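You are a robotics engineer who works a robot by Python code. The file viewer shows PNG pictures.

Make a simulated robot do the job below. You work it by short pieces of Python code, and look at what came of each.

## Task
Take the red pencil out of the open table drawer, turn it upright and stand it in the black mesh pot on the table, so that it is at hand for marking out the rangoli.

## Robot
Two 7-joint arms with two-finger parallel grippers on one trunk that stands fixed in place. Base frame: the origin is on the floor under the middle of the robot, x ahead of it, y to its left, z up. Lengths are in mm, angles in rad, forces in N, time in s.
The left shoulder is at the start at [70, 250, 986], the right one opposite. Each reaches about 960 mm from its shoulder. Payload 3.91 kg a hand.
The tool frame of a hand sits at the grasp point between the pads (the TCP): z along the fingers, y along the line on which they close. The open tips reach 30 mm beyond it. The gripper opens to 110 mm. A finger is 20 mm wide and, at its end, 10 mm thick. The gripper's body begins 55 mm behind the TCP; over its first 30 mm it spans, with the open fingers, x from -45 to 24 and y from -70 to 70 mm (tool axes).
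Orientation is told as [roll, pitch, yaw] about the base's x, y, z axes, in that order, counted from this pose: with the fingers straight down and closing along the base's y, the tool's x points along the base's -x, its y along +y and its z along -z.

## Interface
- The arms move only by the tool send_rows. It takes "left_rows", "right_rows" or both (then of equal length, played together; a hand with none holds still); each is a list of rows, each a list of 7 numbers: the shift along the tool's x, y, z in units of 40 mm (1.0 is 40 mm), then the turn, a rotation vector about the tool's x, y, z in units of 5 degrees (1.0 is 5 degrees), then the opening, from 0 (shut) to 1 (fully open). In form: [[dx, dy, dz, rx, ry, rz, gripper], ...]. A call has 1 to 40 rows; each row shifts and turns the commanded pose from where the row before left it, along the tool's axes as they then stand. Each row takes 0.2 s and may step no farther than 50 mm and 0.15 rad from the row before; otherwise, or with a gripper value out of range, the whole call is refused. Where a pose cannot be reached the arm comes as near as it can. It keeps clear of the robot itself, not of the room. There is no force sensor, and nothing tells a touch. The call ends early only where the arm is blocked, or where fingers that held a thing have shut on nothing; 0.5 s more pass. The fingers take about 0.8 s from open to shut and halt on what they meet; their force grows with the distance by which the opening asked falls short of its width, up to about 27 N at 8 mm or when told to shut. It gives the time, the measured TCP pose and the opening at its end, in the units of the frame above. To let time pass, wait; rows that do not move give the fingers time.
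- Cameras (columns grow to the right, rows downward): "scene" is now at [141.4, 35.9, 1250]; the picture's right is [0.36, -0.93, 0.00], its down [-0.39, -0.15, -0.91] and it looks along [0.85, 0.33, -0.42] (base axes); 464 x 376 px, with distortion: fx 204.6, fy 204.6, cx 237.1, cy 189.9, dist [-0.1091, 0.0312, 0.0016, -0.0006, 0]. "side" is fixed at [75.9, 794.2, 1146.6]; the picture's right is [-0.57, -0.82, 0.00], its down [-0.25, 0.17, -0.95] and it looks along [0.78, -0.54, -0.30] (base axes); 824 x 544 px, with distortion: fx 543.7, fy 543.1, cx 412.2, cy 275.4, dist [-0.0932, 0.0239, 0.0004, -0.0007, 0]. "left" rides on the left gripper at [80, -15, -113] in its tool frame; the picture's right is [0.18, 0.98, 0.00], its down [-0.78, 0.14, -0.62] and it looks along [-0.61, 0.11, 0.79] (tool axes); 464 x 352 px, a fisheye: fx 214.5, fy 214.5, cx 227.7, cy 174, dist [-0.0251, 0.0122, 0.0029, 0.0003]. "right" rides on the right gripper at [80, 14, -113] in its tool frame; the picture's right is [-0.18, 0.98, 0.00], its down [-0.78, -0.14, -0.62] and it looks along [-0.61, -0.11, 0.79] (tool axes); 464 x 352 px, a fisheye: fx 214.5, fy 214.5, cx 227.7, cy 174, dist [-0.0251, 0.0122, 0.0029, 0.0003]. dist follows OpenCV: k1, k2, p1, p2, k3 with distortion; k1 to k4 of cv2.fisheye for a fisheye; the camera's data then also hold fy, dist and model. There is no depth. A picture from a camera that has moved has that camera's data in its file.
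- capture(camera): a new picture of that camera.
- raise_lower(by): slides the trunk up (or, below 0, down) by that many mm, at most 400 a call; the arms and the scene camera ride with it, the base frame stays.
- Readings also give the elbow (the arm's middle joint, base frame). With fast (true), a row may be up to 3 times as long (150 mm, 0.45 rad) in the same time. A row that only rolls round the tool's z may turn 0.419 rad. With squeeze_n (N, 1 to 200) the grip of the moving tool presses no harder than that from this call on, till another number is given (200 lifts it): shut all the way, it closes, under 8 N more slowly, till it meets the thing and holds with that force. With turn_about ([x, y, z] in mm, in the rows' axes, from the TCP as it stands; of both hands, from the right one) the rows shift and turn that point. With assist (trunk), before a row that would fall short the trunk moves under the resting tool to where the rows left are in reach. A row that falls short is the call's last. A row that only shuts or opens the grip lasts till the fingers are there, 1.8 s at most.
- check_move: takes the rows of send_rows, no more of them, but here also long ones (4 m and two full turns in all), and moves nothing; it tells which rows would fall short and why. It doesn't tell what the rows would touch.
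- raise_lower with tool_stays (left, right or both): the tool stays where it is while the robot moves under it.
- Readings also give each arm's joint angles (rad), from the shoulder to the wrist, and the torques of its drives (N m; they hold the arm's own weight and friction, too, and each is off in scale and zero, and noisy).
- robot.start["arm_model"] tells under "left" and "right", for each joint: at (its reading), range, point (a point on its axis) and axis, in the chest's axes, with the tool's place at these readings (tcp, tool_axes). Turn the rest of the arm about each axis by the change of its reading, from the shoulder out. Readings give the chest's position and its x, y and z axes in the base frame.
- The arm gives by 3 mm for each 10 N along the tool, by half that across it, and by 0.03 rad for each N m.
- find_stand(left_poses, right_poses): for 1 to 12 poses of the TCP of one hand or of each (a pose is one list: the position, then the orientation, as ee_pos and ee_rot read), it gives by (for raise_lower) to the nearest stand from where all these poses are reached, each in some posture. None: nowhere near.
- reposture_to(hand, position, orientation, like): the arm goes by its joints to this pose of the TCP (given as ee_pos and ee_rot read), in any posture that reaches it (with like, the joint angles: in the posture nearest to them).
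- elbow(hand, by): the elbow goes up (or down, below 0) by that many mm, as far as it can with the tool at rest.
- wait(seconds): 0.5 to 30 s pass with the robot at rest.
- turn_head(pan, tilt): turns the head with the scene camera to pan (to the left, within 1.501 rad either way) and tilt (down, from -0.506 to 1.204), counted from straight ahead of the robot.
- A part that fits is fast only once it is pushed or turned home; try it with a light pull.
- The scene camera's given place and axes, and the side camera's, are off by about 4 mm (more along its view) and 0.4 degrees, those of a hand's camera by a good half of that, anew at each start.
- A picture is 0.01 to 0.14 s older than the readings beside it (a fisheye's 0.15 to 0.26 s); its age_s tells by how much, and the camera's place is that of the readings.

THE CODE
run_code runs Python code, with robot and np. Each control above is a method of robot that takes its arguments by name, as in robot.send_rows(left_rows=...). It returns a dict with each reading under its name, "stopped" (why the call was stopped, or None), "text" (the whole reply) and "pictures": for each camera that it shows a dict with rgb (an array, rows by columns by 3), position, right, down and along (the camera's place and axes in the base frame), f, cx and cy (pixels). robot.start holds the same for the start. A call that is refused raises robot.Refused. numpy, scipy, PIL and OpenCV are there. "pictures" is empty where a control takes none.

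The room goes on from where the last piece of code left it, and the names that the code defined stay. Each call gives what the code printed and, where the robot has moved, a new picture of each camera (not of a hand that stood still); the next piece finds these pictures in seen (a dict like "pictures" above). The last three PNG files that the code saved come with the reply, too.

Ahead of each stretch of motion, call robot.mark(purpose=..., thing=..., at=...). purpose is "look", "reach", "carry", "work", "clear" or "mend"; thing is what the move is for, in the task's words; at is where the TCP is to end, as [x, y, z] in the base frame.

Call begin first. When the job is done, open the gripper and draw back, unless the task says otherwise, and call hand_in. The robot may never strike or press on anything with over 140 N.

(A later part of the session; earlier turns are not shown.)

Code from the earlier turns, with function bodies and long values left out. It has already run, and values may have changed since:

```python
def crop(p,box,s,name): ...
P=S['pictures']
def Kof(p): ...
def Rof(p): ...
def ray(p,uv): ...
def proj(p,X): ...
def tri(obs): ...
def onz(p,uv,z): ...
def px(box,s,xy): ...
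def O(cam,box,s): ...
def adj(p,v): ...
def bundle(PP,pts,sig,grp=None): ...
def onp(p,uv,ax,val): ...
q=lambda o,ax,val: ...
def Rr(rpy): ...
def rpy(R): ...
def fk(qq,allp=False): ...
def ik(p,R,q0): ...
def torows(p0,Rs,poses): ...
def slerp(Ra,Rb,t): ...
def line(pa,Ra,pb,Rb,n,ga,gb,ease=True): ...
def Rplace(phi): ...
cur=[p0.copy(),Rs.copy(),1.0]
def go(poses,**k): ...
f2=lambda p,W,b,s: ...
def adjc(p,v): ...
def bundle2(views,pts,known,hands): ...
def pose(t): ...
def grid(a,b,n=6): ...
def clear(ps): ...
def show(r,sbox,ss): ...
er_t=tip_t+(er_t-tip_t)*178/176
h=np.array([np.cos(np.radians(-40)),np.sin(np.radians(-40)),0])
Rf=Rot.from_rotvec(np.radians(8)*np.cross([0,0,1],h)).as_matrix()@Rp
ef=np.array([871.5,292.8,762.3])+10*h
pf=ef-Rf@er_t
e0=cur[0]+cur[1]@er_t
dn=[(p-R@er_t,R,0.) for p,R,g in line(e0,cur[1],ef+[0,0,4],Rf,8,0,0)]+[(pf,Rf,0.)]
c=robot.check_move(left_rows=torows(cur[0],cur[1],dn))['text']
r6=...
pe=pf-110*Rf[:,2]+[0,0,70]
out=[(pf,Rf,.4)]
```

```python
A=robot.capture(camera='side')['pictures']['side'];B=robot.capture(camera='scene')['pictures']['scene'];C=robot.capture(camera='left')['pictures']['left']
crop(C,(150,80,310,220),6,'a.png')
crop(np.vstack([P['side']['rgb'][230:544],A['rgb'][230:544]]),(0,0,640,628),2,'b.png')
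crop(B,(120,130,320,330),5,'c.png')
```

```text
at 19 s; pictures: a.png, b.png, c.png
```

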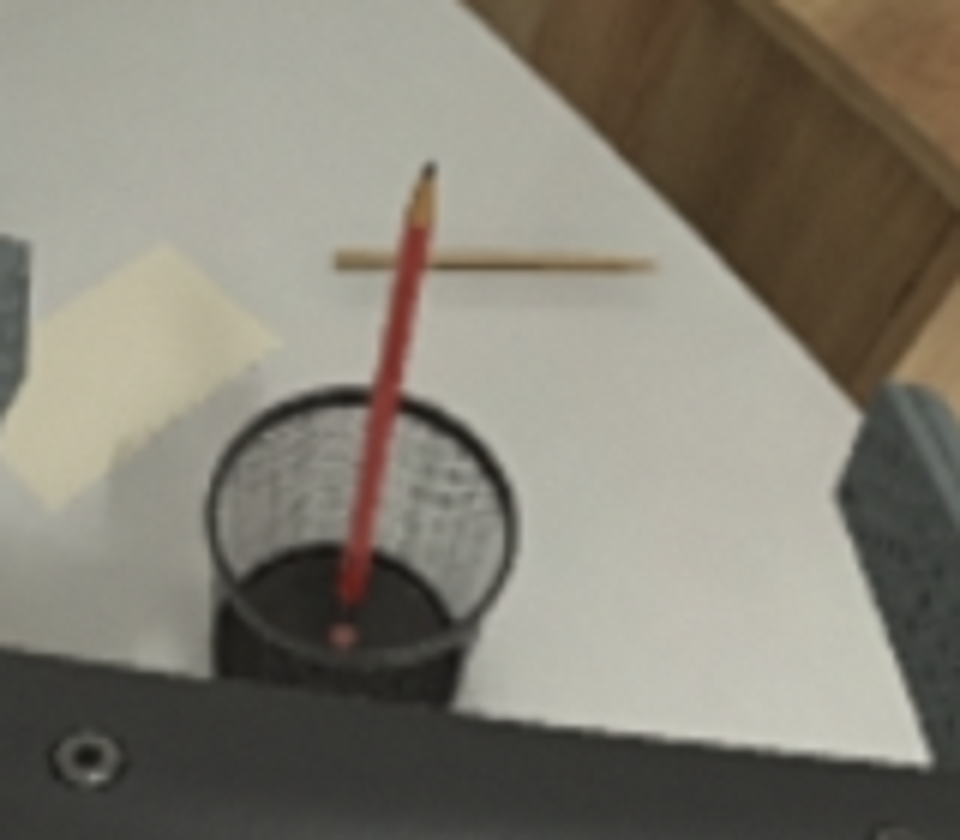

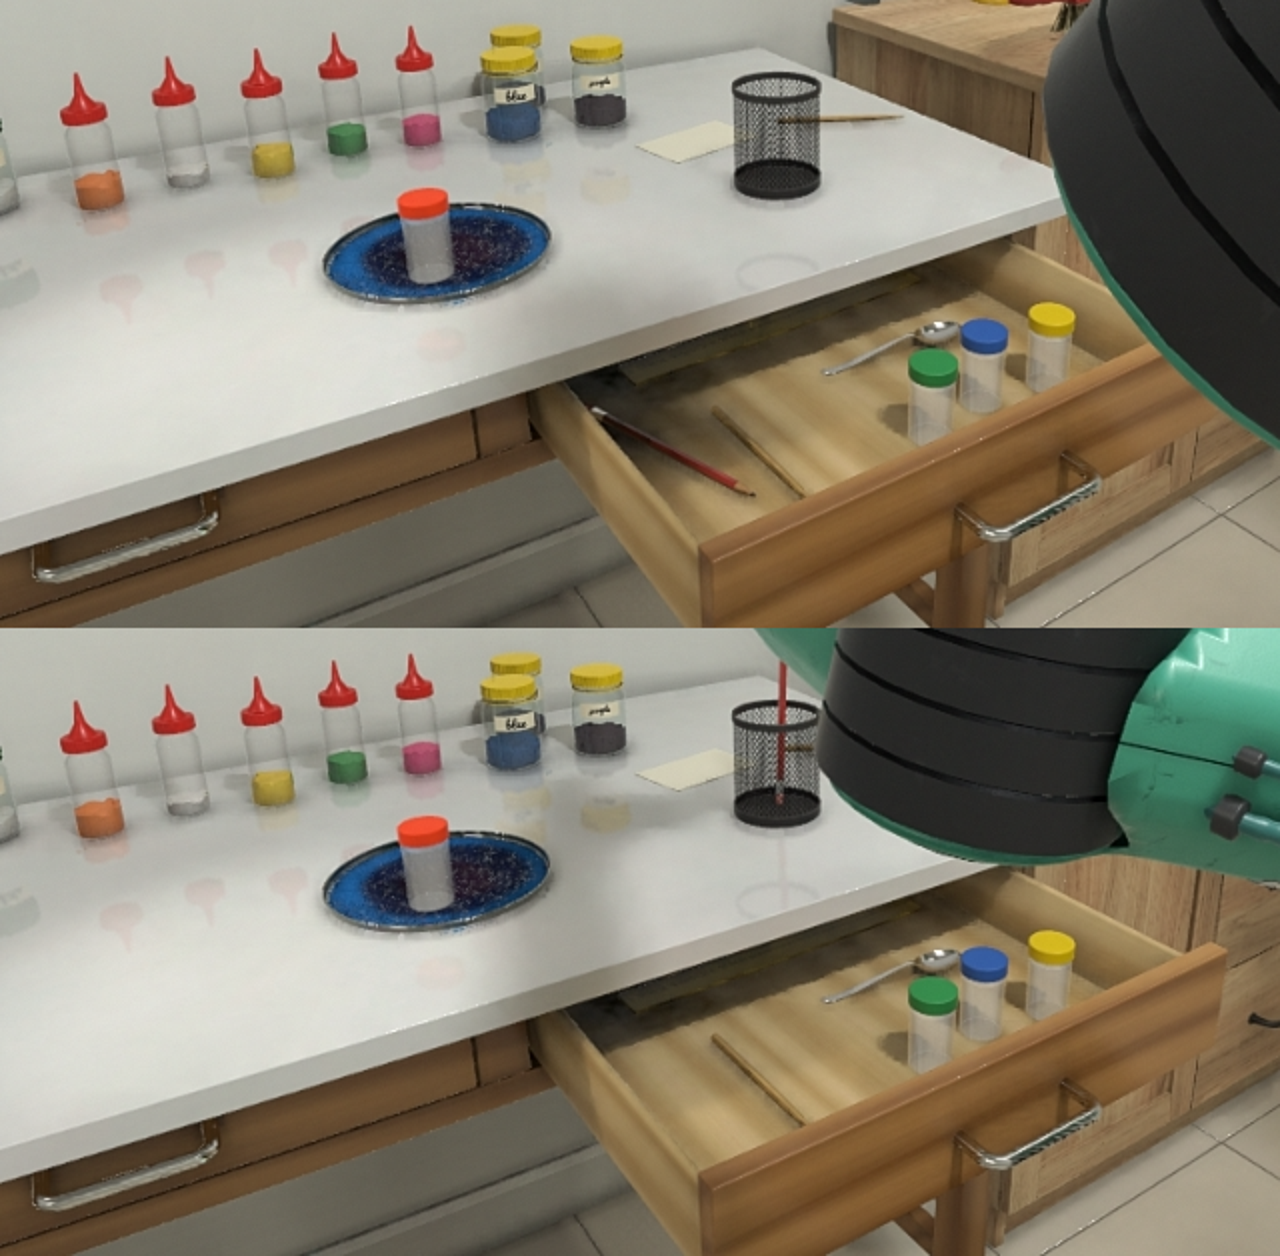

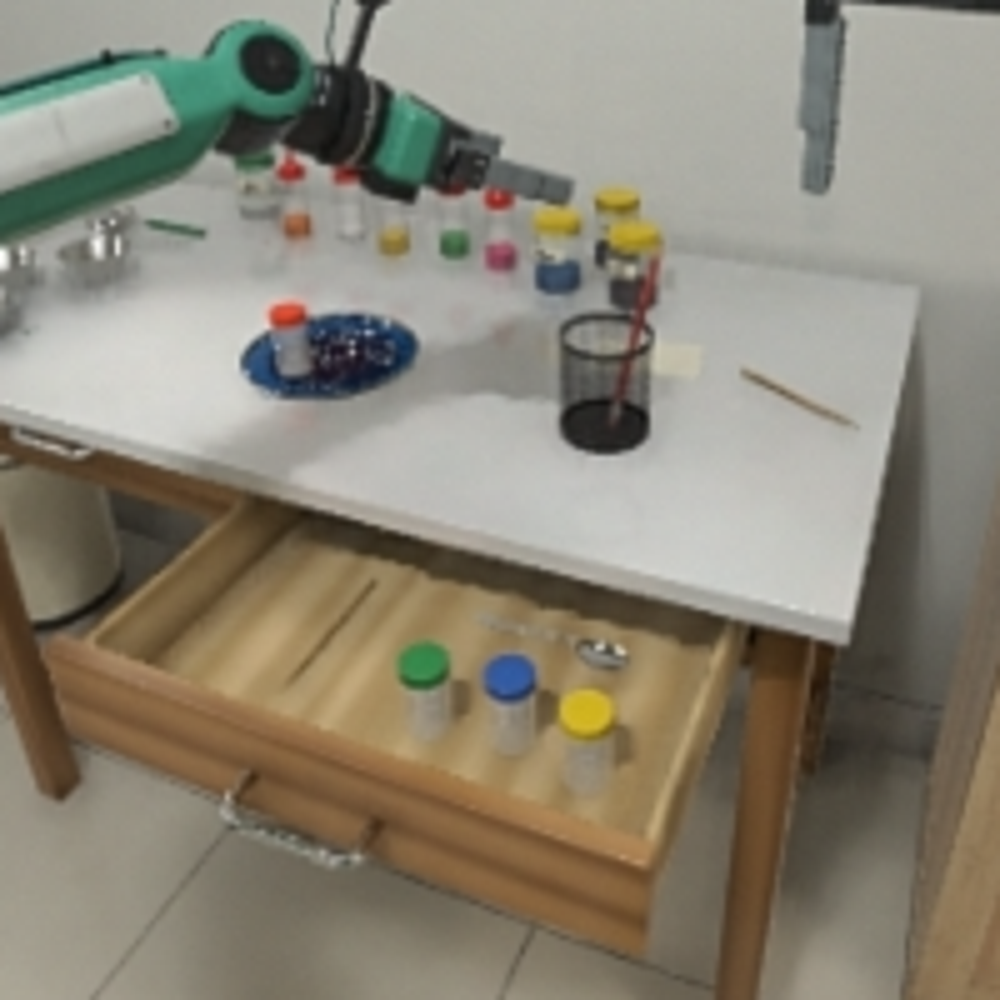

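Request:
hand_in()

```text
Handed in.
```

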